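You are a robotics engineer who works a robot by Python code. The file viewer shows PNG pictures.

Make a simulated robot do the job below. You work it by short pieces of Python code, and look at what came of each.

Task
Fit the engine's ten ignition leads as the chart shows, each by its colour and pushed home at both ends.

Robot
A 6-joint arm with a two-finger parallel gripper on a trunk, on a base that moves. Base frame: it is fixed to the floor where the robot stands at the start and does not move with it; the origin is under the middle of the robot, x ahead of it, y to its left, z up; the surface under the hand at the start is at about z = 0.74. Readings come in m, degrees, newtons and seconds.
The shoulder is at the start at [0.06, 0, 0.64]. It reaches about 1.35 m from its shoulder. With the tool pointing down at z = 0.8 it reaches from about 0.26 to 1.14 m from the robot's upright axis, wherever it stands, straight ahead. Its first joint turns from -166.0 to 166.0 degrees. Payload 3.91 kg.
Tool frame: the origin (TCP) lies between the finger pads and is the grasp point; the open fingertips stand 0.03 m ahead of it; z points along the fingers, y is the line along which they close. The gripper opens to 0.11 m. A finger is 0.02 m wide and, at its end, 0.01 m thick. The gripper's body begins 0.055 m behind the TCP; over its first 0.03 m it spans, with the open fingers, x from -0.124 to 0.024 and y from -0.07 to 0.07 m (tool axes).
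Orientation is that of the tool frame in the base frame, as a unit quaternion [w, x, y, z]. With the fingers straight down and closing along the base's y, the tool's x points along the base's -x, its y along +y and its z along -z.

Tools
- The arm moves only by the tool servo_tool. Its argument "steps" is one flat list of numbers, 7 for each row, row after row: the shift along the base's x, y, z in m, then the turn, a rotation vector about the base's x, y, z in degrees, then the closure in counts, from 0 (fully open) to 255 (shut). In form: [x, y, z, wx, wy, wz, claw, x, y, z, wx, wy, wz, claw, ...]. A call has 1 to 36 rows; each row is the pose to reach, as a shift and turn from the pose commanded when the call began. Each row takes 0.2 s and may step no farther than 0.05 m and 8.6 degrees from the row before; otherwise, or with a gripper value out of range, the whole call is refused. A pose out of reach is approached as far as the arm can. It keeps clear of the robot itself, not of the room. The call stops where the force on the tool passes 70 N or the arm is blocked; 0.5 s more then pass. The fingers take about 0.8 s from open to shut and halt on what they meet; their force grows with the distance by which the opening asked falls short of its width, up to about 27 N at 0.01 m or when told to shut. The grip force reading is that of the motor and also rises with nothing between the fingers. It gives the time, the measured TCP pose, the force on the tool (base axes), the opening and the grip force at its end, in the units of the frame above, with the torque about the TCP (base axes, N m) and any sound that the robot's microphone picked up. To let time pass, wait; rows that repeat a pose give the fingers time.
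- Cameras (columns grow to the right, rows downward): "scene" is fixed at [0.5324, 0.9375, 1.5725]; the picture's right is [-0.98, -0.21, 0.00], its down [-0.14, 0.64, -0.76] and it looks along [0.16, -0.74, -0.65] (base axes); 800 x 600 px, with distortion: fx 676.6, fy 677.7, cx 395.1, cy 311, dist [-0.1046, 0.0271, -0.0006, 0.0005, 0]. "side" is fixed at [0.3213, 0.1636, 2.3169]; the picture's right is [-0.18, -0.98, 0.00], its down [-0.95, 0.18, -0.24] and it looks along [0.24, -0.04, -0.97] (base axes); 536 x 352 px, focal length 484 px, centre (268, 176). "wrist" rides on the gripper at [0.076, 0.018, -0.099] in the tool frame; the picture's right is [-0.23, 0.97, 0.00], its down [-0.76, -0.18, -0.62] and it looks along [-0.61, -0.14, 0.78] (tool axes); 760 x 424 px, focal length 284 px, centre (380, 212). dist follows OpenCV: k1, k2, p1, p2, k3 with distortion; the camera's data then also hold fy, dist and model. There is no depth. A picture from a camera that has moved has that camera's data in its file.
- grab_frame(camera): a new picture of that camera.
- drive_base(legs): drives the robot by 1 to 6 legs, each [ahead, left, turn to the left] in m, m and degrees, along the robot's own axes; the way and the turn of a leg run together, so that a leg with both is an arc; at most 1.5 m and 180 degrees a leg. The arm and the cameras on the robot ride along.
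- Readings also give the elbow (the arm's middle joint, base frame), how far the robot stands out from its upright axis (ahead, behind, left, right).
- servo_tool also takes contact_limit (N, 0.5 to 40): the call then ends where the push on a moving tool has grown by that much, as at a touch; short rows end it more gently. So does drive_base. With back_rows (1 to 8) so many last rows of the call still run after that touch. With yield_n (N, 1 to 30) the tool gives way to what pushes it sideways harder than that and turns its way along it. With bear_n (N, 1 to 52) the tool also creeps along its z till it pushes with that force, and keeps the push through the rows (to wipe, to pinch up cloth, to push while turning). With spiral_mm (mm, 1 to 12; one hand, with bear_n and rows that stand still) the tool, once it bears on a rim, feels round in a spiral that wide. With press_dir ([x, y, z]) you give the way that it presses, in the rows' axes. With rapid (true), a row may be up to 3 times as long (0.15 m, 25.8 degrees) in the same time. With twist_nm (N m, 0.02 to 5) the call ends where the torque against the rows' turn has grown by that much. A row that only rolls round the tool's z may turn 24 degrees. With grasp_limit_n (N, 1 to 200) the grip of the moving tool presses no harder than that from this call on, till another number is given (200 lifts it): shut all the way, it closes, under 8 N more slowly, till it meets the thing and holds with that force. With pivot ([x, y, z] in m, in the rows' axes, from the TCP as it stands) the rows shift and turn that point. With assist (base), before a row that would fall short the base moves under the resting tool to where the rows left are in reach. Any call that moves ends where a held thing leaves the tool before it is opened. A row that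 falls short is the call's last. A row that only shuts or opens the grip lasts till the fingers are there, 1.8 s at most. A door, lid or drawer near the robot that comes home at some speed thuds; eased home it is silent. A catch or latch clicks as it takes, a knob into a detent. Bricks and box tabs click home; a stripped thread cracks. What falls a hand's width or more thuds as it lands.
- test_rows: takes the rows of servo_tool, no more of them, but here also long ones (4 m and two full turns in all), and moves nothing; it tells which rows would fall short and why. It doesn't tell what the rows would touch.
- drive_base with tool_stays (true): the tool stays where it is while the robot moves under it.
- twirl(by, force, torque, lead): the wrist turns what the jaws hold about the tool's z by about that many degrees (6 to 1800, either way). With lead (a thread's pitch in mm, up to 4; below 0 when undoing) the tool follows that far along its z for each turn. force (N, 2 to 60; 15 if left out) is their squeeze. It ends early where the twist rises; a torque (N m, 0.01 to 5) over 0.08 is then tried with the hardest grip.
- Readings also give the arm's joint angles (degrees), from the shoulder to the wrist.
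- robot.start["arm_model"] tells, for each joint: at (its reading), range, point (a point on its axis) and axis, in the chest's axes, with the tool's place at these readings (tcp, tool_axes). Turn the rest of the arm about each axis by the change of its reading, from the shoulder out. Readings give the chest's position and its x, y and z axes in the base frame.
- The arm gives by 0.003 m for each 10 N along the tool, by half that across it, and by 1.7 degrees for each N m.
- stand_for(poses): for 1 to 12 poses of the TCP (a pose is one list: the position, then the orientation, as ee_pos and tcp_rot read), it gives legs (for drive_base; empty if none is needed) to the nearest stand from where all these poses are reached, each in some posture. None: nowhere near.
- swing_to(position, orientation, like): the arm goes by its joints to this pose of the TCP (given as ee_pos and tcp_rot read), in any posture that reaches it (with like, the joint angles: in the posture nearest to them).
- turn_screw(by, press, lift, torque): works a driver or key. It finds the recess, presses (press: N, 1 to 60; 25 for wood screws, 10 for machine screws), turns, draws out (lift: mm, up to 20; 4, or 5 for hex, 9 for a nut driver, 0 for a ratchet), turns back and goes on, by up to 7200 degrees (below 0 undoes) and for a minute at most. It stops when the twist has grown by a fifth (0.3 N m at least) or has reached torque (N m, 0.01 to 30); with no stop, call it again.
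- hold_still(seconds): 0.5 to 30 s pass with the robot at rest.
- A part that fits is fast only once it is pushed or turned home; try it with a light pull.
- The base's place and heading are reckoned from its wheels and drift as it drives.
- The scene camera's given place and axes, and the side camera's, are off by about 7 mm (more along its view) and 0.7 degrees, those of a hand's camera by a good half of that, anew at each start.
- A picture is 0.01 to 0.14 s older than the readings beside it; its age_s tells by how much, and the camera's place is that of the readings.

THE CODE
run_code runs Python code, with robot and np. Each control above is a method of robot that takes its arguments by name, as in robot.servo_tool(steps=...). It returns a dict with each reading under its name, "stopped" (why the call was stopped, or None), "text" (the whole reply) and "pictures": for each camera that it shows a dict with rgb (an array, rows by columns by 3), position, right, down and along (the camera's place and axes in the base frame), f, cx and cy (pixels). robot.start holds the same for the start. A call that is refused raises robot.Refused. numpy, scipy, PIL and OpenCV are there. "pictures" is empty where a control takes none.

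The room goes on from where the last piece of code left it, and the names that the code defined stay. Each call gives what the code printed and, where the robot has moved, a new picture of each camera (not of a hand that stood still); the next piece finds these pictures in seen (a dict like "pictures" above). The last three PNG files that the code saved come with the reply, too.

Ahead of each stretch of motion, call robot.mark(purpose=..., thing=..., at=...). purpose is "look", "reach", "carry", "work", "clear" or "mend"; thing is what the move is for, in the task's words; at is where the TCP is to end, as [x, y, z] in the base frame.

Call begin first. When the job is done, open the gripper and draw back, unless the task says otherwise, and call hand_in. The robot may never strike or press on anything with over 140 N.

Request:
begin()

```text
The code runs in /workdir/runs/start0.
t: 0.0
ee_pos: [0.5057, -0.3125, 1.1311]
tcp_rot: [-0.001, 0.0, 1.0, 0.001]
ft_force: [-0.7, 0.1, 0.5]
ft_torque: [0.0, 0.0, 0.01]
gripper_width: 0.1098
grip_force: 0.1
joint angles: [35.2, -4.3, 0.0, 88.1, 0.0, 96.1, -35.2]
elbow: [0.0629, 0.0004, 1.2378]
robot x, y, heading: [0.0006, 0.0001, -0.2]
stands out: [0.63, 0.305, 0.305, 0.383]
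chest position: [0.062, -0.0007, 0.6391]
chest axes: [[1.0, 0.0, -0.0023], [0.0, 1.0, 0.001], [0.0023, -0.001, 1.0]]
at 0 s; pictures: scene, wrist, side
```

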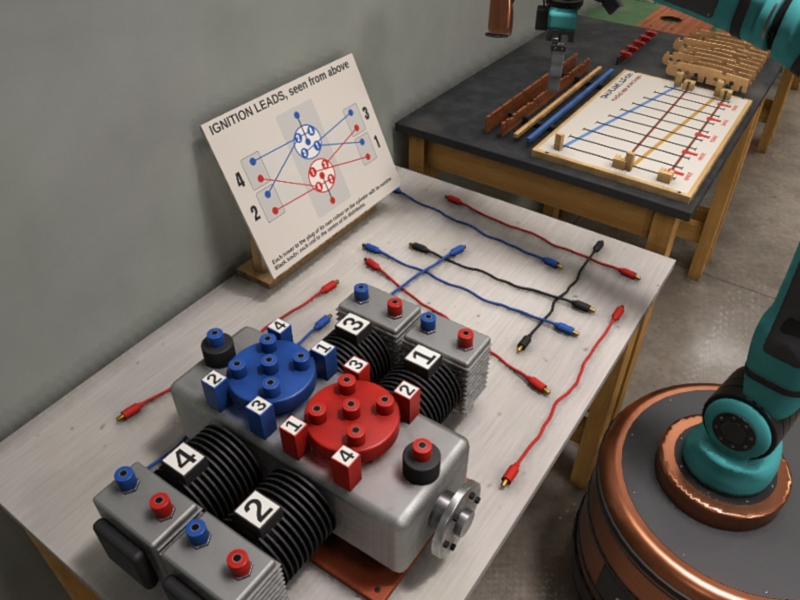

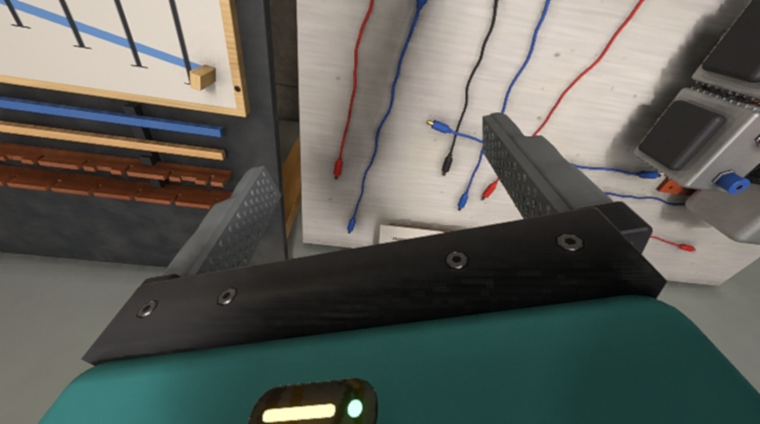

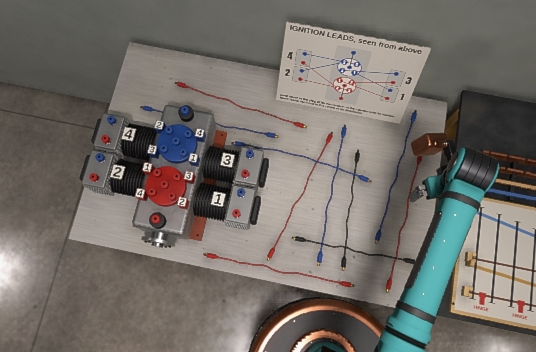

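```python
import numpy as np, cv2
from PIL import Image
print(robot.start.keys())
for k,v in robot.start.items():
    if k not in('pictures','text'): print(k,v)
for k,p in robot.start['pictures'].items():
    print(k,{a:(b if a!='rgb' else b.shape) for a,b in p.items()})
P0=robot.start['pictures']
def crop(p,x0,y0,x1,y1,s,name):
    im=p['rgb'] if isinstance(p,dict) else p
    Image.fromarray(im[y0:y1,x0:x1]).resize(((x1-x0)*s,(y1-y0)*s),Image.BICUBIC).save(name)
crop(P0['scene'],190,40,410,290,5,'a.png')
crop(P0['scene'],80,260,500,600,3,'b.png')
crop(P0['side'],60,10,460,310,4,'c.png')
```

```text
dict_keys(['stopped', 'text', 't', 'ee_pos', 'tcp_rot', 'ft_force', 'ft_torque', 'gripper_width', 'grip_force', 'joint angles', 'elbow', 'robot x, y, heading', 'stands out', 'chest position', 'chest axes', 'pictures', 'arm_model'])
stopped None
t 0.0
ee_pos [0.5057, -0.3125, 1.1311]
tcp_rot [-0.001, 0.0, 1.0, 0.001]
ft_force [-0.7, 0.1, 0.5]
ft_torque [0.0, 0.0, 0.01]
gripper_width 0.1098
grip_force 0.1
joint angles [35.2, -4.3, 0.0, 88.1, 0.0, 96.1, -35.2]
elbow [0.0629, 0.0004, 1.2378]
robot x, y, heading [0.0006, 0.0001, -0.2]
stands out [0.63, 0.305, 0.305, 0.383]
chest position [0.062, -0.0007, 0.6391]
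chest axes [[1.0, 0.0, -0.0023], [0.0, 1.0, 0.001], [0.0023, -0.001, 1.0]]
arm_model {'at': [35.19, -4.28, 0.0, 88.14, 0.04, 96.07, -35.18], 'range': [[-164.0, 164.0], [-84.0, 118.0], [0.0, 0.0], [2.0, 147.0], [-164.0, 164.0], [-115.0, 115.0], [-172.0, 172.0]], 'point': [[-0.0011, 0.0005, -0.1493], [-0.0015, 0.0006, 0.0007], [-0.0127, 0.0084, 0.178], [-0.0013, 0.0001, 0.5953], [0.1368, -0.0973, 0.6604], [0.439, -0.3105, 0.7011], [0.4393, -0.3106, 0.6311]], 'axis': [[0.0023, -0.001, -1.0], [0.5763, 0.8172, 0.0006], [0.0, 0.0, 0.0], [0.5763, 0.8172, 0.0006], [0.8123, -0.5729, 0.1094], [0.5762, 0.8173, 0.0013], [0.0037, -0.001, -1.0]], 'slides': [False, False, False, False, False, False, False], 'tcp': [0.4398, -0.3107, 0.4961], 'tool_axes': [[-1.0, 0.0001, -0.0037], [0.0001, 1.0, -0.001], [0.0037, -0.001, -1.0]]}
scene {'position': array([0.5324, 0.9375, 1.5725]), 'right': array([-0.9779, -0.2091,  0.    ]), 'down': array([-0.1367,  0.6397, -0.7564]), 'along': array([ 0.1581, -0.7397, -0.6541]), 'f': 676.6, 'cx': 395.1, 'cy': 311.0, 'fy': 677.7, 'dist': array([-0.1046,  0.0271, -0.0006,  0.0005,  0.    ]), 'model': 'radial', 'age_s': 0.114, 'rgb': (600, 800, 3)}
wrist {'position': array([ 0.4314, -0.2955,  1.2298]), 'right': array([0.2277, 0.9737, 0.0012]), 'down': array([ 0.7622, -0.179 ,  0.6221]), 'along': array([ 0.6059, -0.1408, -0.783 ]), 'f': 283.9, 'cx': 380.0, 'cy': 212.0, 'age_s': 0.115, 'rgb': (424, 760, 3)}
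side {'position': array([0.3213, 0.1636, 2.3169]), 'right': array([-0.1821, -0.9833,  0.    ]), 'down': array([-0.9543,  0.1767, -0.2409]), 'along': array([ 0.2368, -0.0439, -0.9706]), 'f': 483.6, 'cx': 268.0, 'cy': 176.0, 'age_s': 0.105, 'rgb': (352, 536, 3)}
at 0 s; pictures: a.png, b.png, c.png
```

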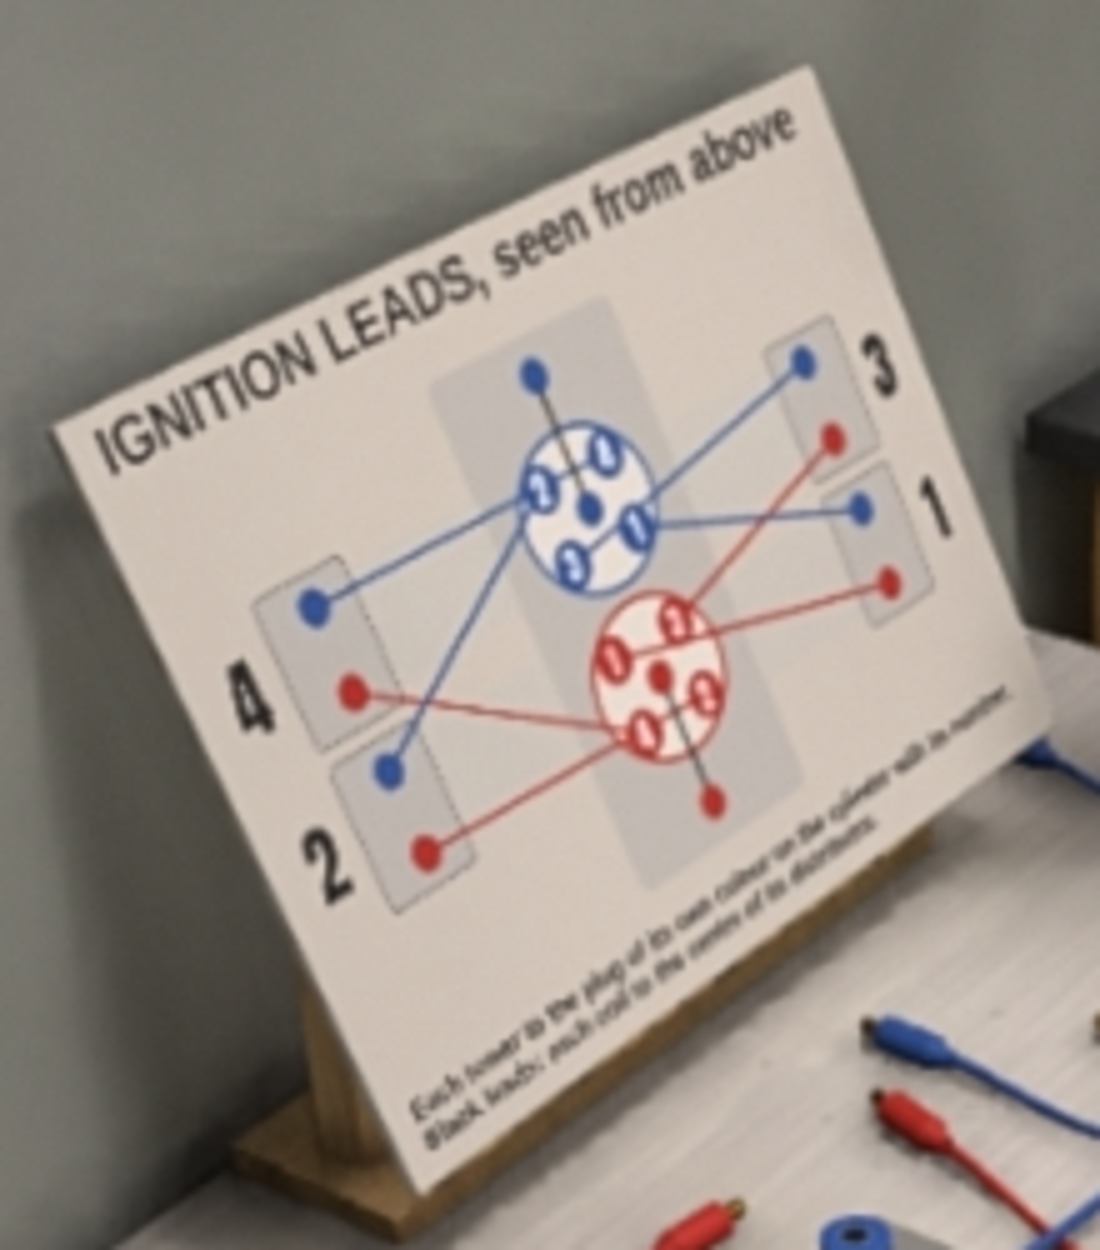

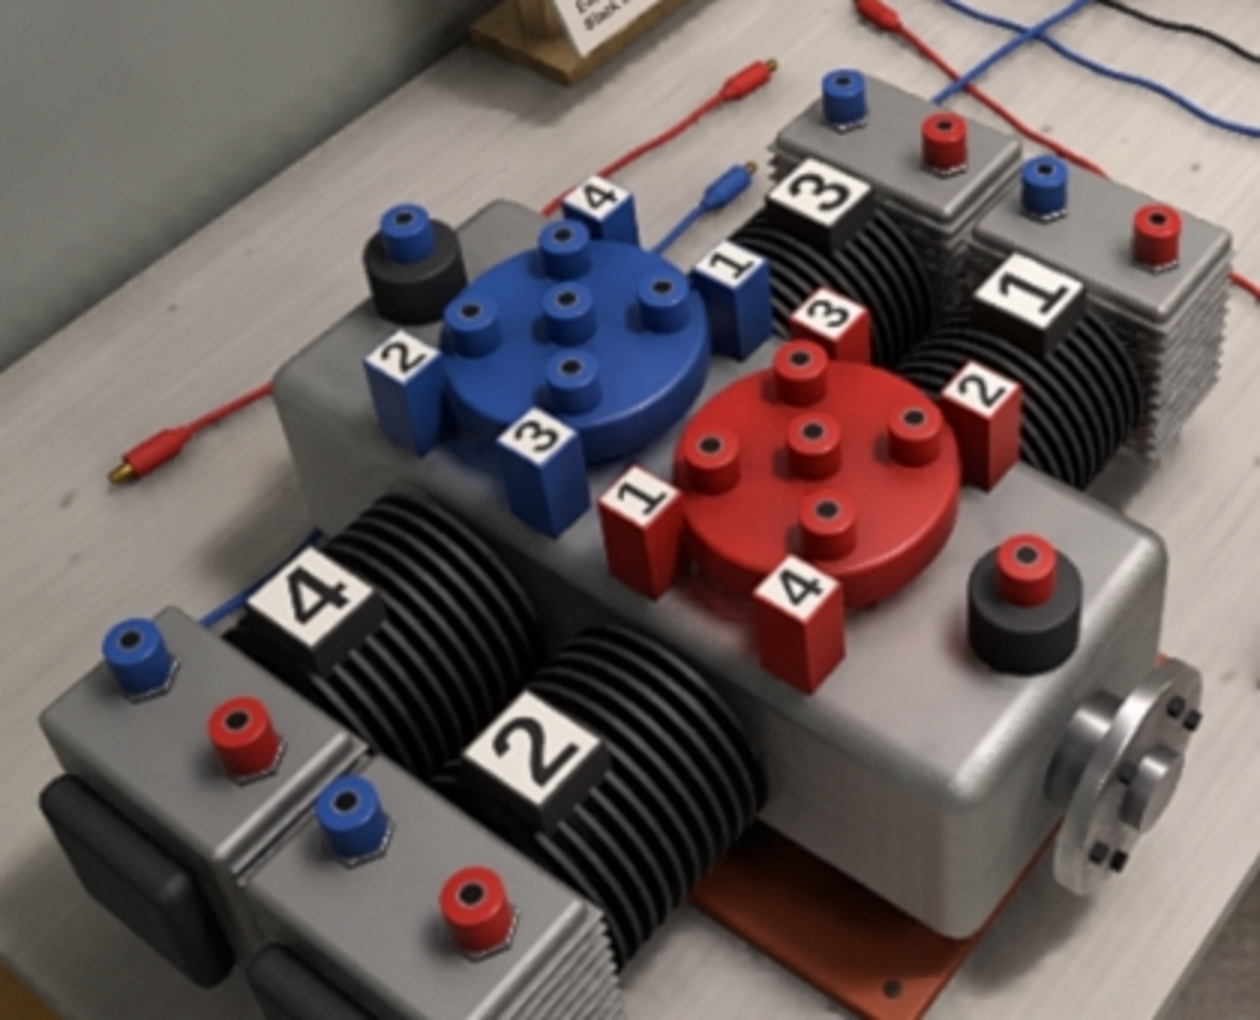

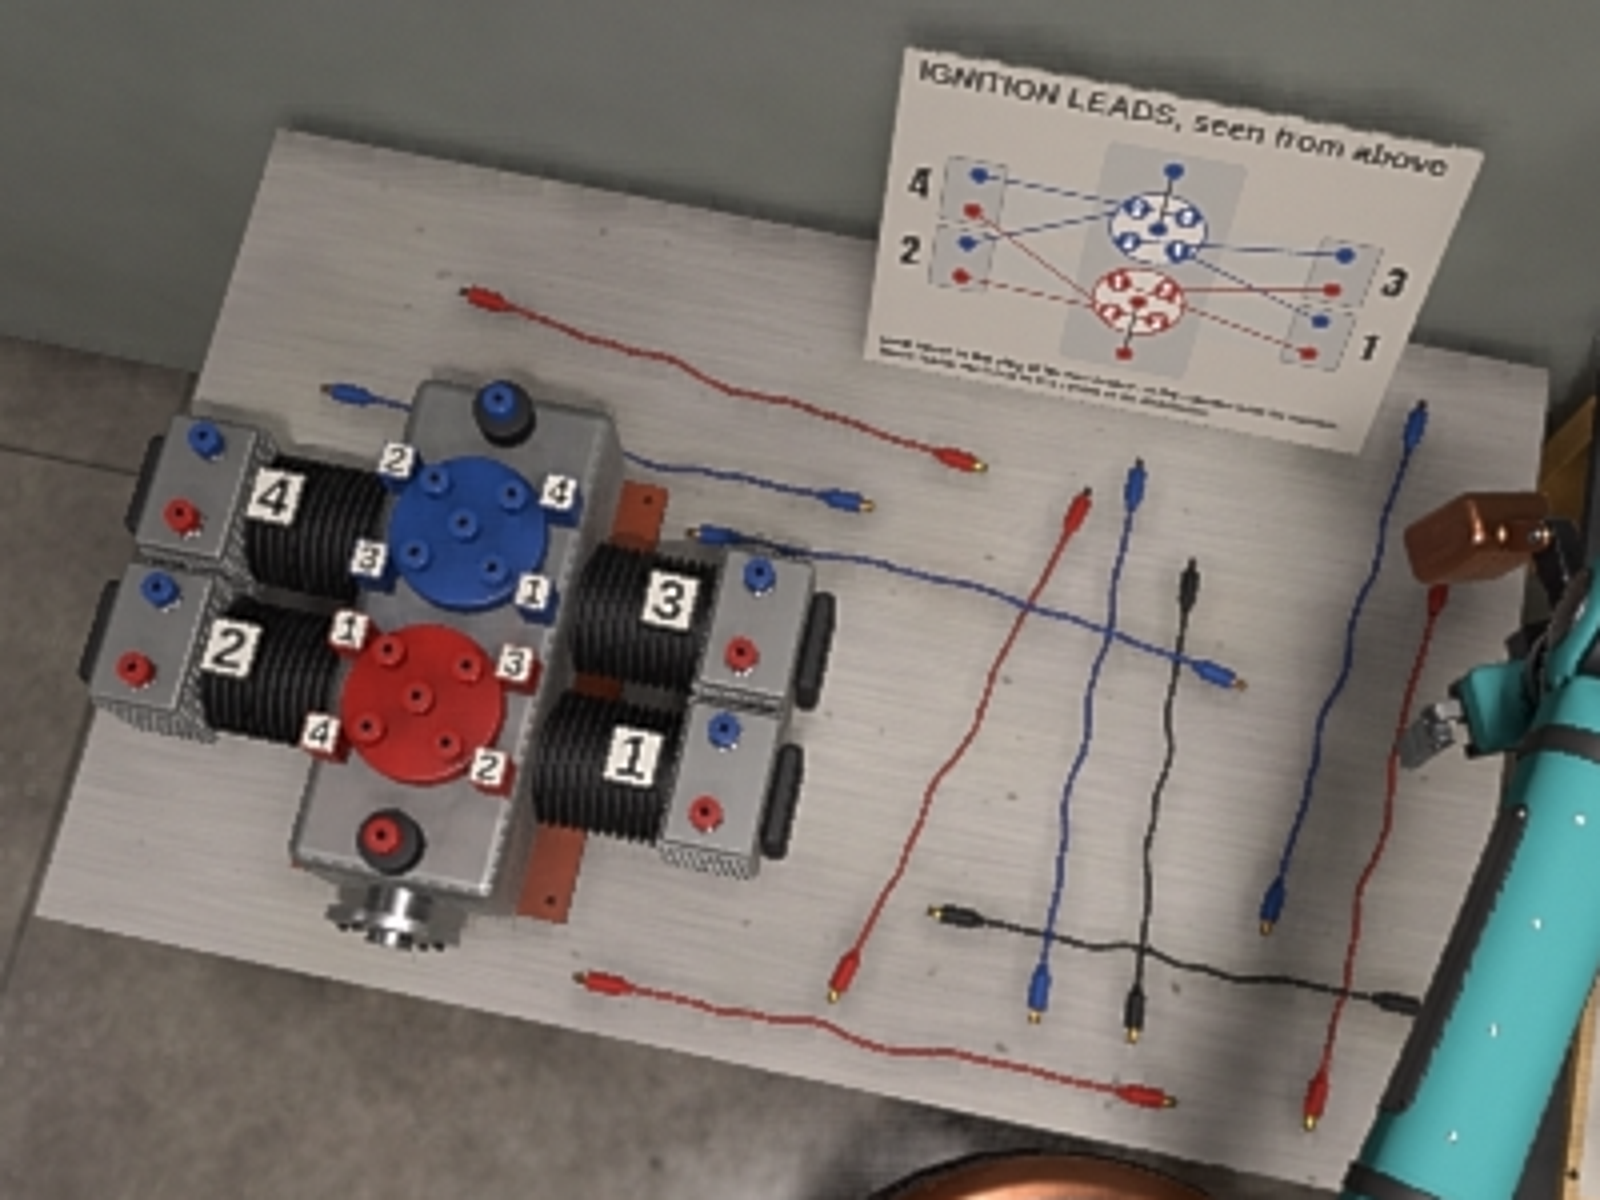

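```python
from scipy.spatial.transform import Rotation as Rot
from scipy.optimize import least_squares
def Kd(p):
    K=np.array([[p['f'],0,p['cx']],[0,p.get('fy',p['f']),p['cy']],[0,0,1.]])
    return K,np.array(p.get('dist',np.zeros(5)),float)
def Rc(p):
    M=np.array([p['right'],p['down'],p['along']],float)
    u,s,vt=np.linalg.svd(M); return u@vt
def proj(p,X):
    X=np.atleast_2d(np.array(X,float)); K,d=Kd(p)
    c=(X-p['position'])@Rc(p).T
    x=c[:,0]/c[:,2]; y=c[:,1]/c[:,2]; r2=x*x+y*y
    k=1+d[0]*r2+d[1]*r2**2+d[4]*r2**3
    xd=x*k+2*d[2]*x*y+d[3]*(r2+2*x*x); yd=y*k+d[2]*(r2+2*y*y)+2*d[3]*x*y
    return np.c_[K[0,0]*xd+K[0,2],K[1,1]*yd+K[1,2]]
def ray(p,uv):
    K,d=Kd(p)
    n=cv2.undistortPoints(np.array(uv,float).reshape(1,1,2),K,d).ravel()
    v=Rc(p).T@np.array([n[0],n[1],1.]); return np.array(p['position'],float),v/np.linalg.norm(v)
def onz(p,uv,z):
    o,v=ray(p,uv); return o+v*(z-o[2])/v[2]
def tri(obs):
    A=np.zeros((3,3));b=np.zeros(3)
    for p,uv in obs:
        o,v=ray(p,uv);M=np.eye(3)-np.outer(v,v);A+=M;b+=M@o
    X=np.linalg.solve(A,b)
    return X,[np.round(proj(p,X)[0]-uv,1) for p,uv in obs]
np.set_printoptions(precision=4,suppress=True,linewidth=150)
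# average several frames to cut the grain
def avg(cam,n=8):
    ps=[robot.grab_frame(camera=cam) for i in range(n)]
    ps=[q['pictures'][cam] if 'pictures' in q else q for q in ps]
    p=dict(ps[-1]); p['rgb']=np.clip(np.mean([q['rgb'].astype(float) for q in ps],0)+.5,0,255).astype(np.uint8); return p
S0=avg('scene');D0=avg('side');W0=avg('wrist')
bs={'B4':(563,236),'B2':(471,311),'BC':(567,299),'B1':(661,288),'B3':(570,367),'Bcoil':(404,218),
'R3':(799,358),'R1':(709,445),'RC':(813,432),'R2':(913,418),'R4':(827,510),'Rcoil':(1025,555),
'b3':(843,80),'r3':(944,125),'b1':(1045,169),'r1':(1157,219),'b4':(129,640),'r4':(236,720),'b2':(345,802),'r2':(471,893)}
cs={'B4':(511,493),'B2':(434,478),'BC':(462,522),'B1':(491,567),'B3':(414,552),'Bcoil':(498,399),
'R3':(466,665),'R1':(387,649),'RC':(416,695),'R2':(445,742),'R4':(366,726),'Rcoil':(380,834),
'b3':(759,573),'r3':(741,653),'b1':(724,729),'r1':(705,812),'b4':(203,438),'r4':(180,515),'b2':(156,588),'r2':(132,668)}
obsS={k:np.array([80+(v[0]+.5)/3-.5,260+(v[1]+.5)/3-.5]) for k,v in bs.items()}
obsD={k:np.array([60+(v[0]+.5)/4-.5,10+(v[1]+.5)/4-.5]) for k,v in cs.items()}
SK={}
for k in bs:
    X,e=tri([(S0,obsS[k]),(D0,obsD[k])]);SK[k]=X;print(k,X,e)
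crop(S0,330,170,660,500,4,'a.png')
crop(W0,280,0,760,280,3,'b.png')
crop(S0,440,0,680,120,5,'c.png')
```

```text
B4 [0.8386 0.3158 0.9395] [array([4. , 1.4]), array([-0.6, -1.8])]
B2 [0.8607 0.3711 0.9407] [array([4.3, 1.4]), array([-0.6, -1.9])]
BC [0.8222 0.3549 0.9407] [array([4.1, 1.4]), array([-0.5, -1.8])]
B1 [0.784  0.3385 0.9395] [array([4.2, 1.4]), array([-0.5, -1.9])]
B3 [0.8062 0.3933 0.9405] [array([4.8, 1.6]), array([-0.6, -2.1])]
Bcoil [0.9174 0.3157 0.935 ] [array([4.3, 1.4]), array([-0.7, -1.9])]
R3 [0.713  0.3667 0.9397] [array([4.4, 1.5]), array([-0.4, -2. ])]
R1 [0.7357 0.4222 0.9403] [array([4.8, 1.6]), array([-0.5, -2.1])]
RC [0.6969 0.4057 0.9395] [array([4.2, 1.5]), array([-0.3, -1.9])]
R2 [0.6583 0.3893 0.9393] [array([4.3, 1.5]), array([-0.3, -1.9])]
R4 [0.6806 0.4444 0.9398] [array([4.6, 1.6]), array([-0.3, -2. ])]
Rcoil [0.6008 0.4452 0.9337] [array([4.4, 1.6]), array([-0.2, -1.9])]
b3 [0.752  0.1425 0.9089] [array([3.3, 1.2]), array([-0.4, -1.8])]
r3 [0.693  0.1665 0.9084] [array([3.5, 1.2]), array([-0.3, -1.8])]
b1 [0.6374 0.1887 0.9082] [array([3.4, 1.2]), array([-0.2, -1.8])]
r1 [0.5783 0.2128 0.9077] [array([3.4, 1.2]), array([-0.2, -1.8])]
b4 [0.9384 0.5474 0.9126] [array([6.6, 1.8]), array([-1.1, -2.4])]
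r4 [0.8798 0.5711 0.9118] [array([6.9, 1.9]), array([-1. , -2.5])]
b2 [0.8247 0.5944 0.9117] [array([6.6, 1.9]), array([-0.8, -2.4])]
r2 [0.7659 0.618  0.9109] [array([6.7, 2.1]), array([-0.7, -2.4])]
at 0 s; pictures: a.png, b.png, c.png
```

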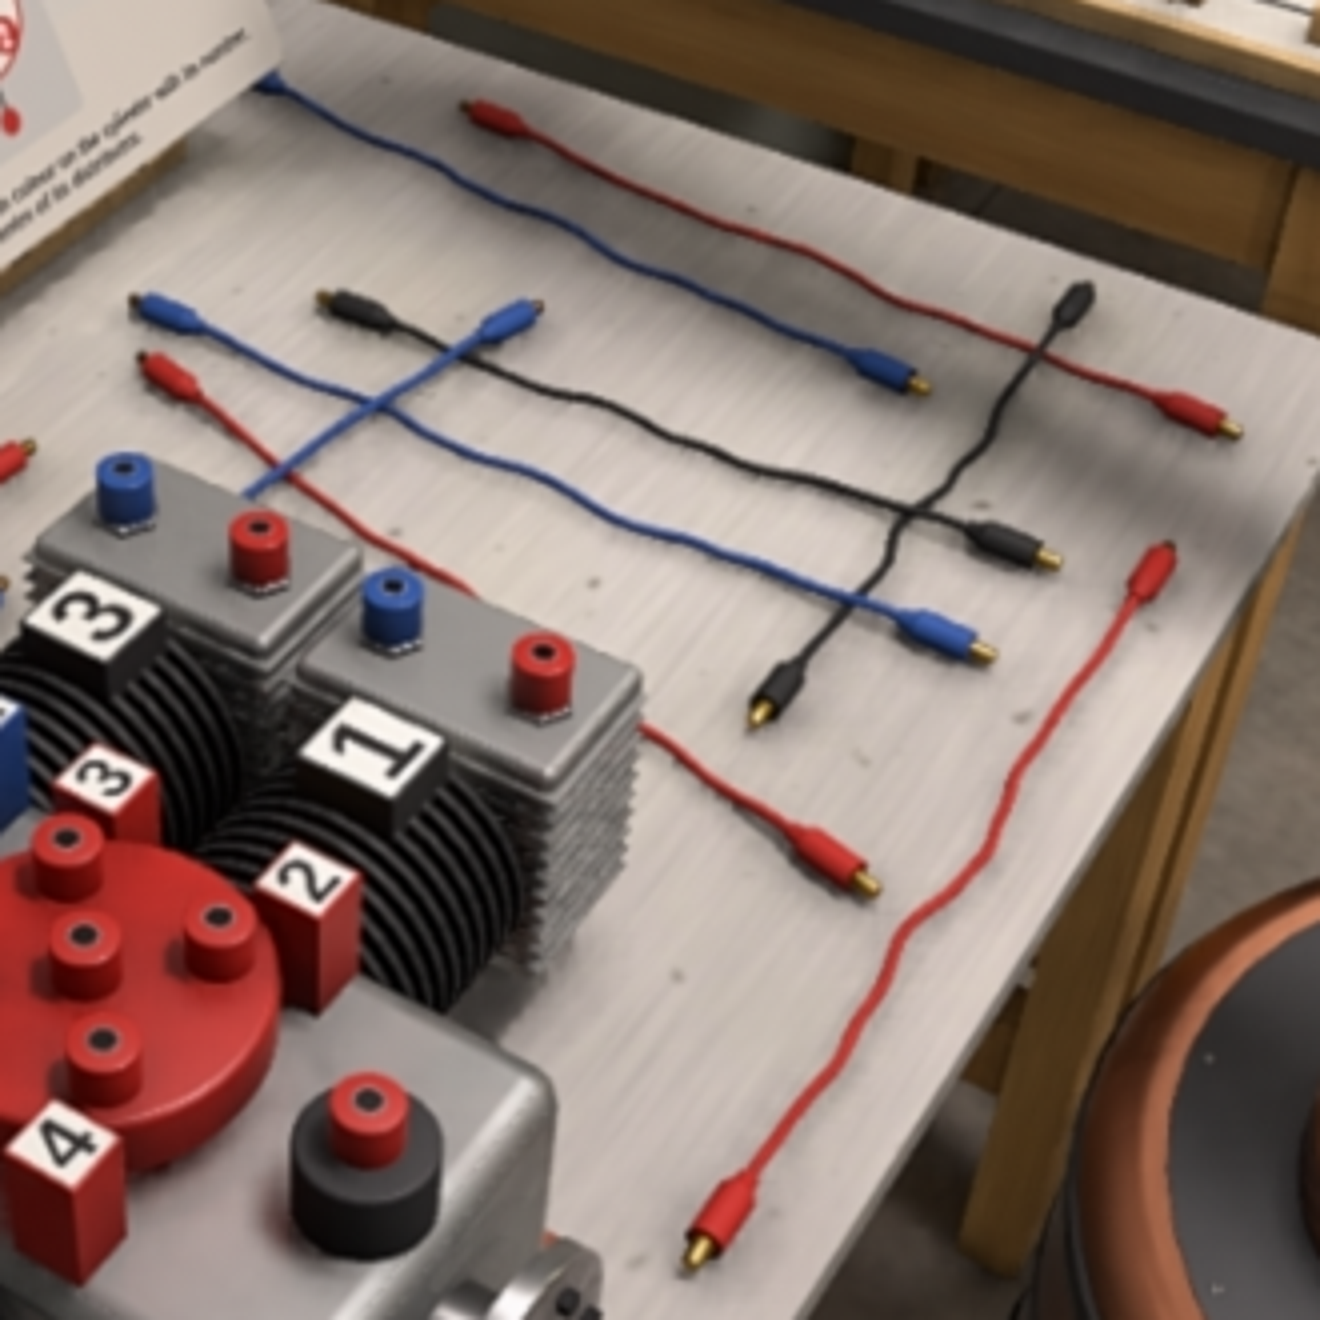

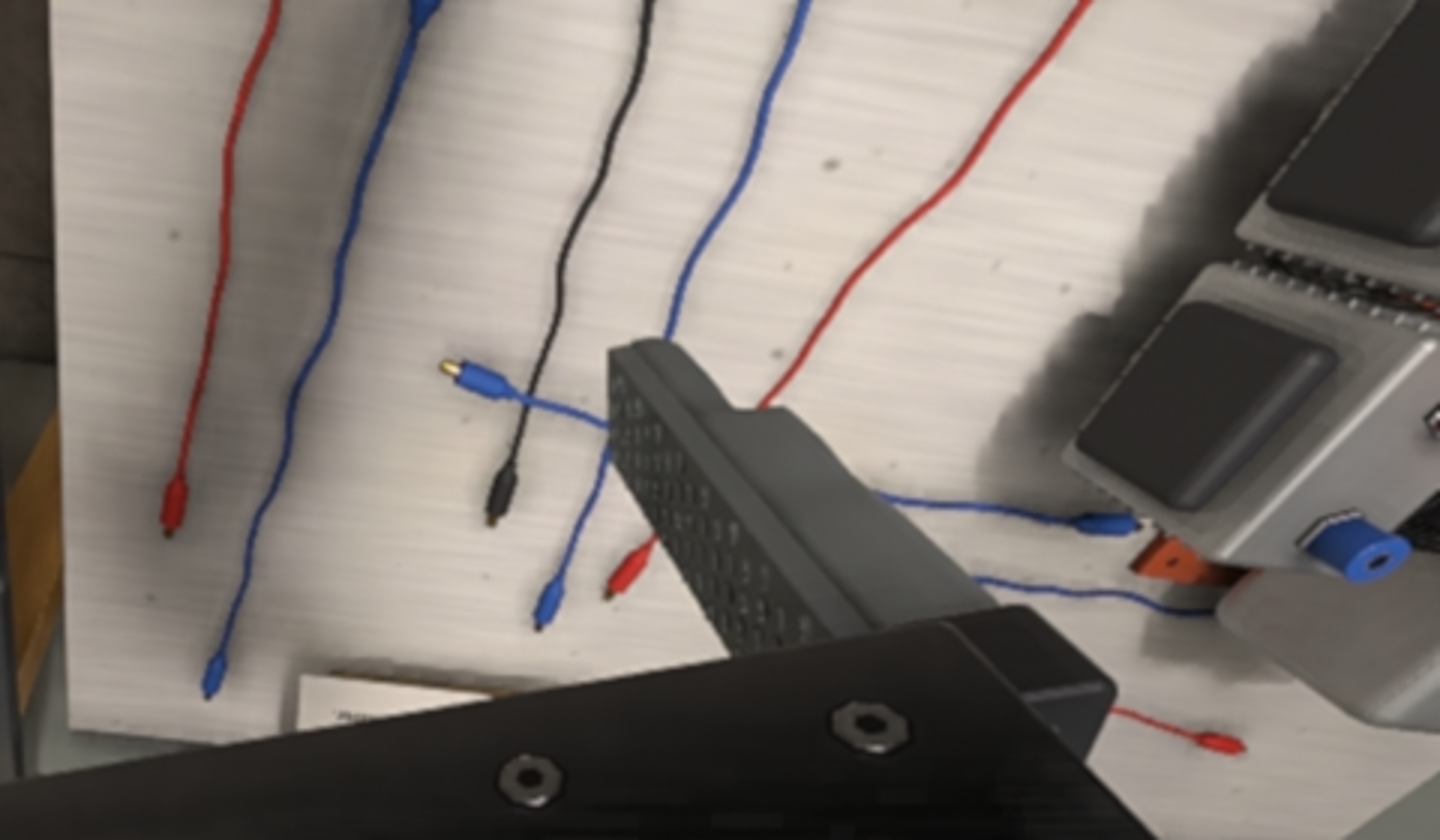

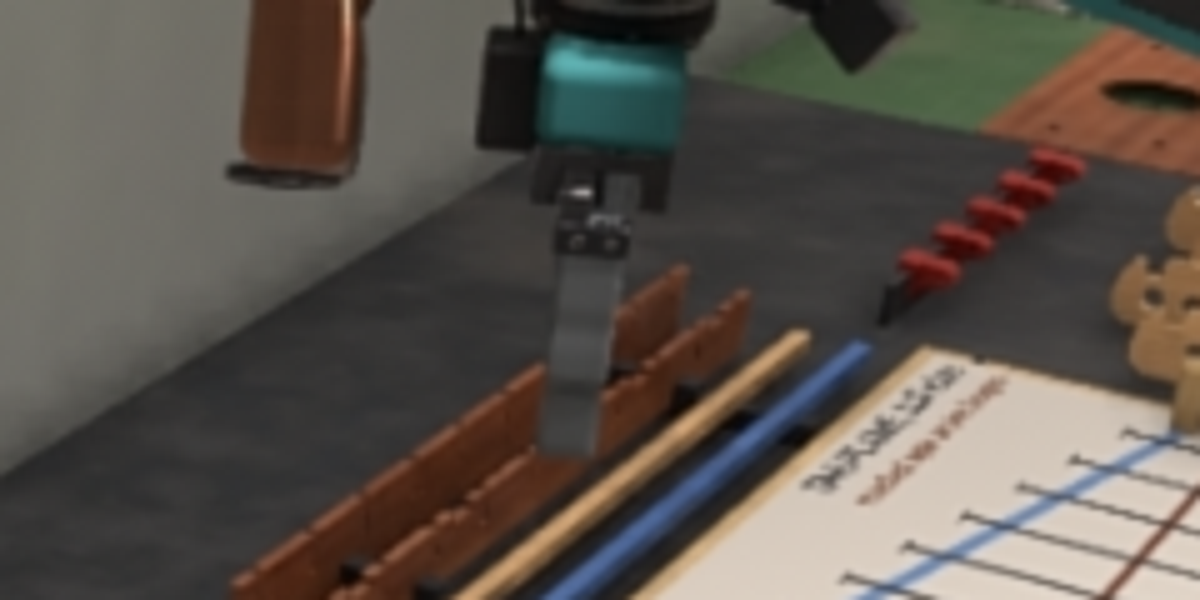

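```python
import time
def ony(p,uv,y):
    o,v=ray(p,uv); return o+v*(y-o[1])/v[1]
T0=np.array(robot.start['ee_pos'])
def cc(u,v,x0,y0,s): return np.array([x0+(u+.5)/s-.5,y0+(v+.5)/s-.5])
tip=ony(S0,cc(568,455,440,0,5),-0.3125+0.062);print('near fingertip',tip-T0)
for n,uv in {'cu_l':(228,175),'cu_r':(345,182),'cu_top':(250,0),'blk':(478,148),'camlow':(853,72),'camr':(915,25),'caml':(808,22),'body':(668,210),'bodyl':(532,200)}.items():
    print(n,ony(S0,cc(*uv,440,0,5),-0.3125)-T0)
for uv in [(281,128),(37,915),(1548,368)]:
    print('corner',onz(D0,cc(*uv,60,10,4),0.74))
print(onz(S0,(675,260),.74),onz(S0,(0,443),.74),onz(S0,(75,600),.74),onz(S0,(460,600),.74))
leadsD={'rA':[(577,977),(1175,1102)],'kA':[(928,911),(1440,1008)],'kB':[(1132,1040),(1191,558)],'bA':[(1035,1022),(1138,459)],'rB':[(832,1000),(1088,487)],
'bB':[(1265,934),(1422,402)],'rC':[(1309,1130),(1443,575)],'bC':[(689,534),(1247,686)],'bD':[(322,389),(872,506)],'rD':[(460,291),(986,467)]}
for k,v in leadsD.items():
    a,b=[onz(D0,cc(*uv,60,10,4),0.748) for uv in v];print(k,a,b,np.linalg.norm(a-b))
crop(S0,480,440,540,500,14,'a.png')
crop(W0,410,100,470,150,14,'b.png')
crop(D0,390,110,520,240,8,'c.png')
```

```text
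near fingertip [-0.0075  0.062  -0.0385]
cu_l [0.1263 0.     0.0303]
cu_r [0.0838 0.     0.0312]
cu_top [0.1233 0.     0.0928]
blk [0.0378 0.     0.0473]
camlow [-0.0875  0.      0.0848]
camr [-0.1054  0.      0.1024]
caml [-0.0694  0.      0.1003]
body [-0.0319  0.      0.0311]
bodyl [0.0164 0.     0.0304]
corner [1.2881 0.4914 0.74  ]
corner [0.6184 0.7678 0.74  ]
corner [ 0.8557 -0.57    0.74  ]
[ 0.1929 -0.2865  0.74  ] [1.2797 0.4399 0.74  ] [1.0199 0.6422 0.74  ] [0.5349 0.5298 0.74  ]
rA [0.4881 0.3423 0.748 ] [ 0.305  -0.1083  0.748 ] 0.486328493287164
kA [0.4887 0.0547 0.748 ] [ 0.338  -0.3333  0.748 ] 0.4162276718731574
kB [ 0.3583 -0.0853  0.748 ] [ 0.7413 -0.2223  0.748 ] 0.40673293234963664
bA [ 0.3862 -0.0122  0.748 ] [ 0.8361 -0.1976  0.748 ] 0.48662381676339006
rB [0.4328 0.1441 0.748 ] [ 0.8192 -0.15    0.748 ] 0.4855699082994134
bB [ 0.4209 -0.2094  0.748 ] [ 0.8424 -0.4506  0.748 ] 0.4855621274548828
rC [ 0.2647 -0.2073  0.748 ] [ 0.6878 -0.4284  0.748 ] 0.47737026156810275
bC [0.8397 0.1925 0.748 ] [ 0.6241 -0.243   0.748 ] 0.4859515095823531
bD [1.0275 0.4835 0.748 ] [0.836  0.0348 0.748 ] 0.4877947299108671
rD [1.0969 0.3534 0.748 ] [ 0.8528 -0.0679  0.748 ] 0.4868547173036854
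at 0 s; pictures: a.png, b.png, c.png
```

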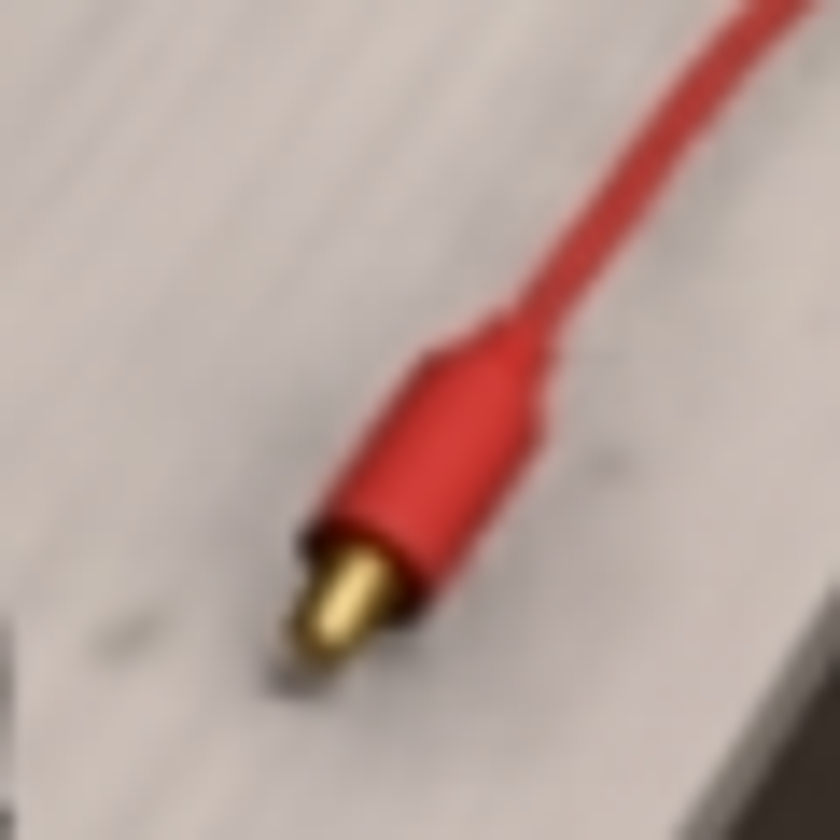

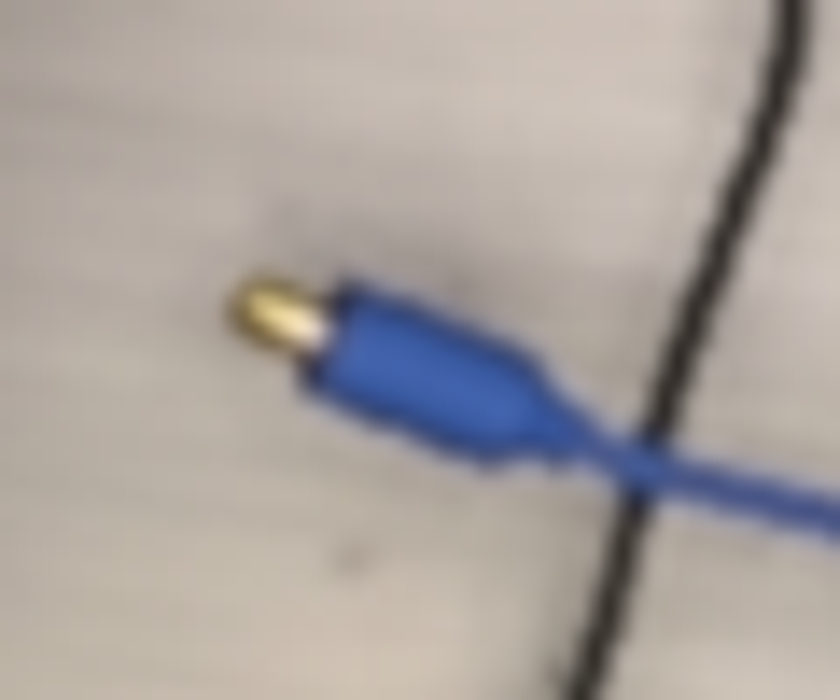

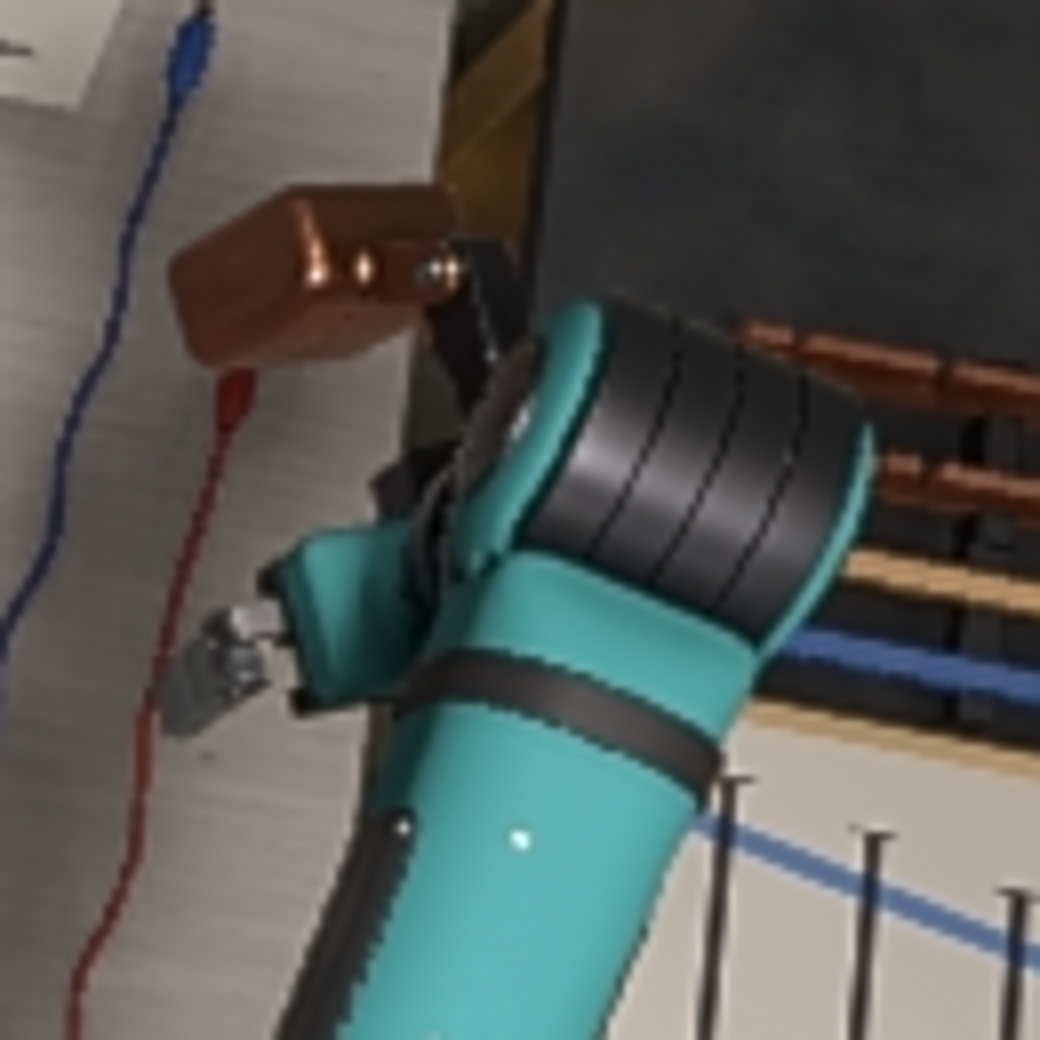

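```python
# refine socket centres (dark disc) in both pictures
def darkc(p,uv,r):
    im=p['rgb'].astype(float); g=im.max(2)
    u,v=uv
    for it in range(5):
        x0,y0=int(round(u)),int(round(v)); R=int(r+2)
        yy,xx=np.mgrid[y0-R:y0+R+1,x0-R:x0+R+1]
        if yy.min()<0 or xx.min()<0 or yy.max()>=g.shape[0] or xx.max()>=g.shape[1]: return None
        q=g[yy,xx]; d=np.hypot(xx-u,yy-v); m=np.clip(r+.5-d,0,1)
        lo=q[d<r].min(); hi=np.percentile(q[d<r+1],75)
        w=np.clip((hi*0.8+lo*0.2-q),0,None)*m
        u,v=(w*xx).sum()/w.sum(),(w*yy).sum()/w.sum()
    return np.array([u,v])
for k in bs:
    a=darkc(S0,obsS[k],4.0);b=darkc(D0,obsD[k],1.8)
    print(k,a-obsS[k],b-obsD[k]); obsS[k]=a; obsD[k]=b
crop(D0,70,90,290,260,7,'a.png')
crop(S0,330,260,510,440,7,'b.png')
crop(S0,500,230,620,360,9,'c.png')
```

```text
B4 [-0.2234 -0.4435] [ 0.0102 -0.0925]
B2 [-0.2883 -0.1704] [ 0.0038 -0.2066]
BC [-0.2226 -0.2055] [ 0.0482 -0.0418]
B1 [ 0.2574 -0.4266] [ 0.0763 -0.0222]
B3 [ 0.1688 -0.08  ] [-0.0969 -0.2256]
Bcoil [-0.252   0.0143] [-0.08  -0.367]
R3 [0.1452 0.028 ] [-0.09   -0.1425]
R1 [ 0.3008 -0.036 ] [ 0.0262 -0.1306]
RC [-0.1847 -0.3354] [-0.071  -0.0349]
R2 [ 0.2271 -0.2157] [-0.0183 -0.01  ]
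R4 [-0.1457 -0.1835] [-0.0075 -0.0882]
Rcoil [ 0.3888 -0.1019] [0.1397 0.0931]
b3 [-0.1645  0.124 ] [ 0.0149 -0.4644]
r3 [ 0.0071 -0.006 ] [-0.2485 -0.4633]
b1 [-0.1583 -0.0098] [-0.1643 -0.3943]
r1 [ 0.0917 -0.1629] [-0.2345 -0.3552]
b4 [ 0.199  -0.2184] [-0.293  -0.7595]
r4 [ 0.1566 -0.008 ] [-0.2548 -0.808 ]
b2 [ 0.1121 -0.315 ] [-0.0658 -0.4769]
r2 [-0.009  0.206] [-0.2286 -0.4266]
at 0 s; pictures: a.png, b.png, c.png
```

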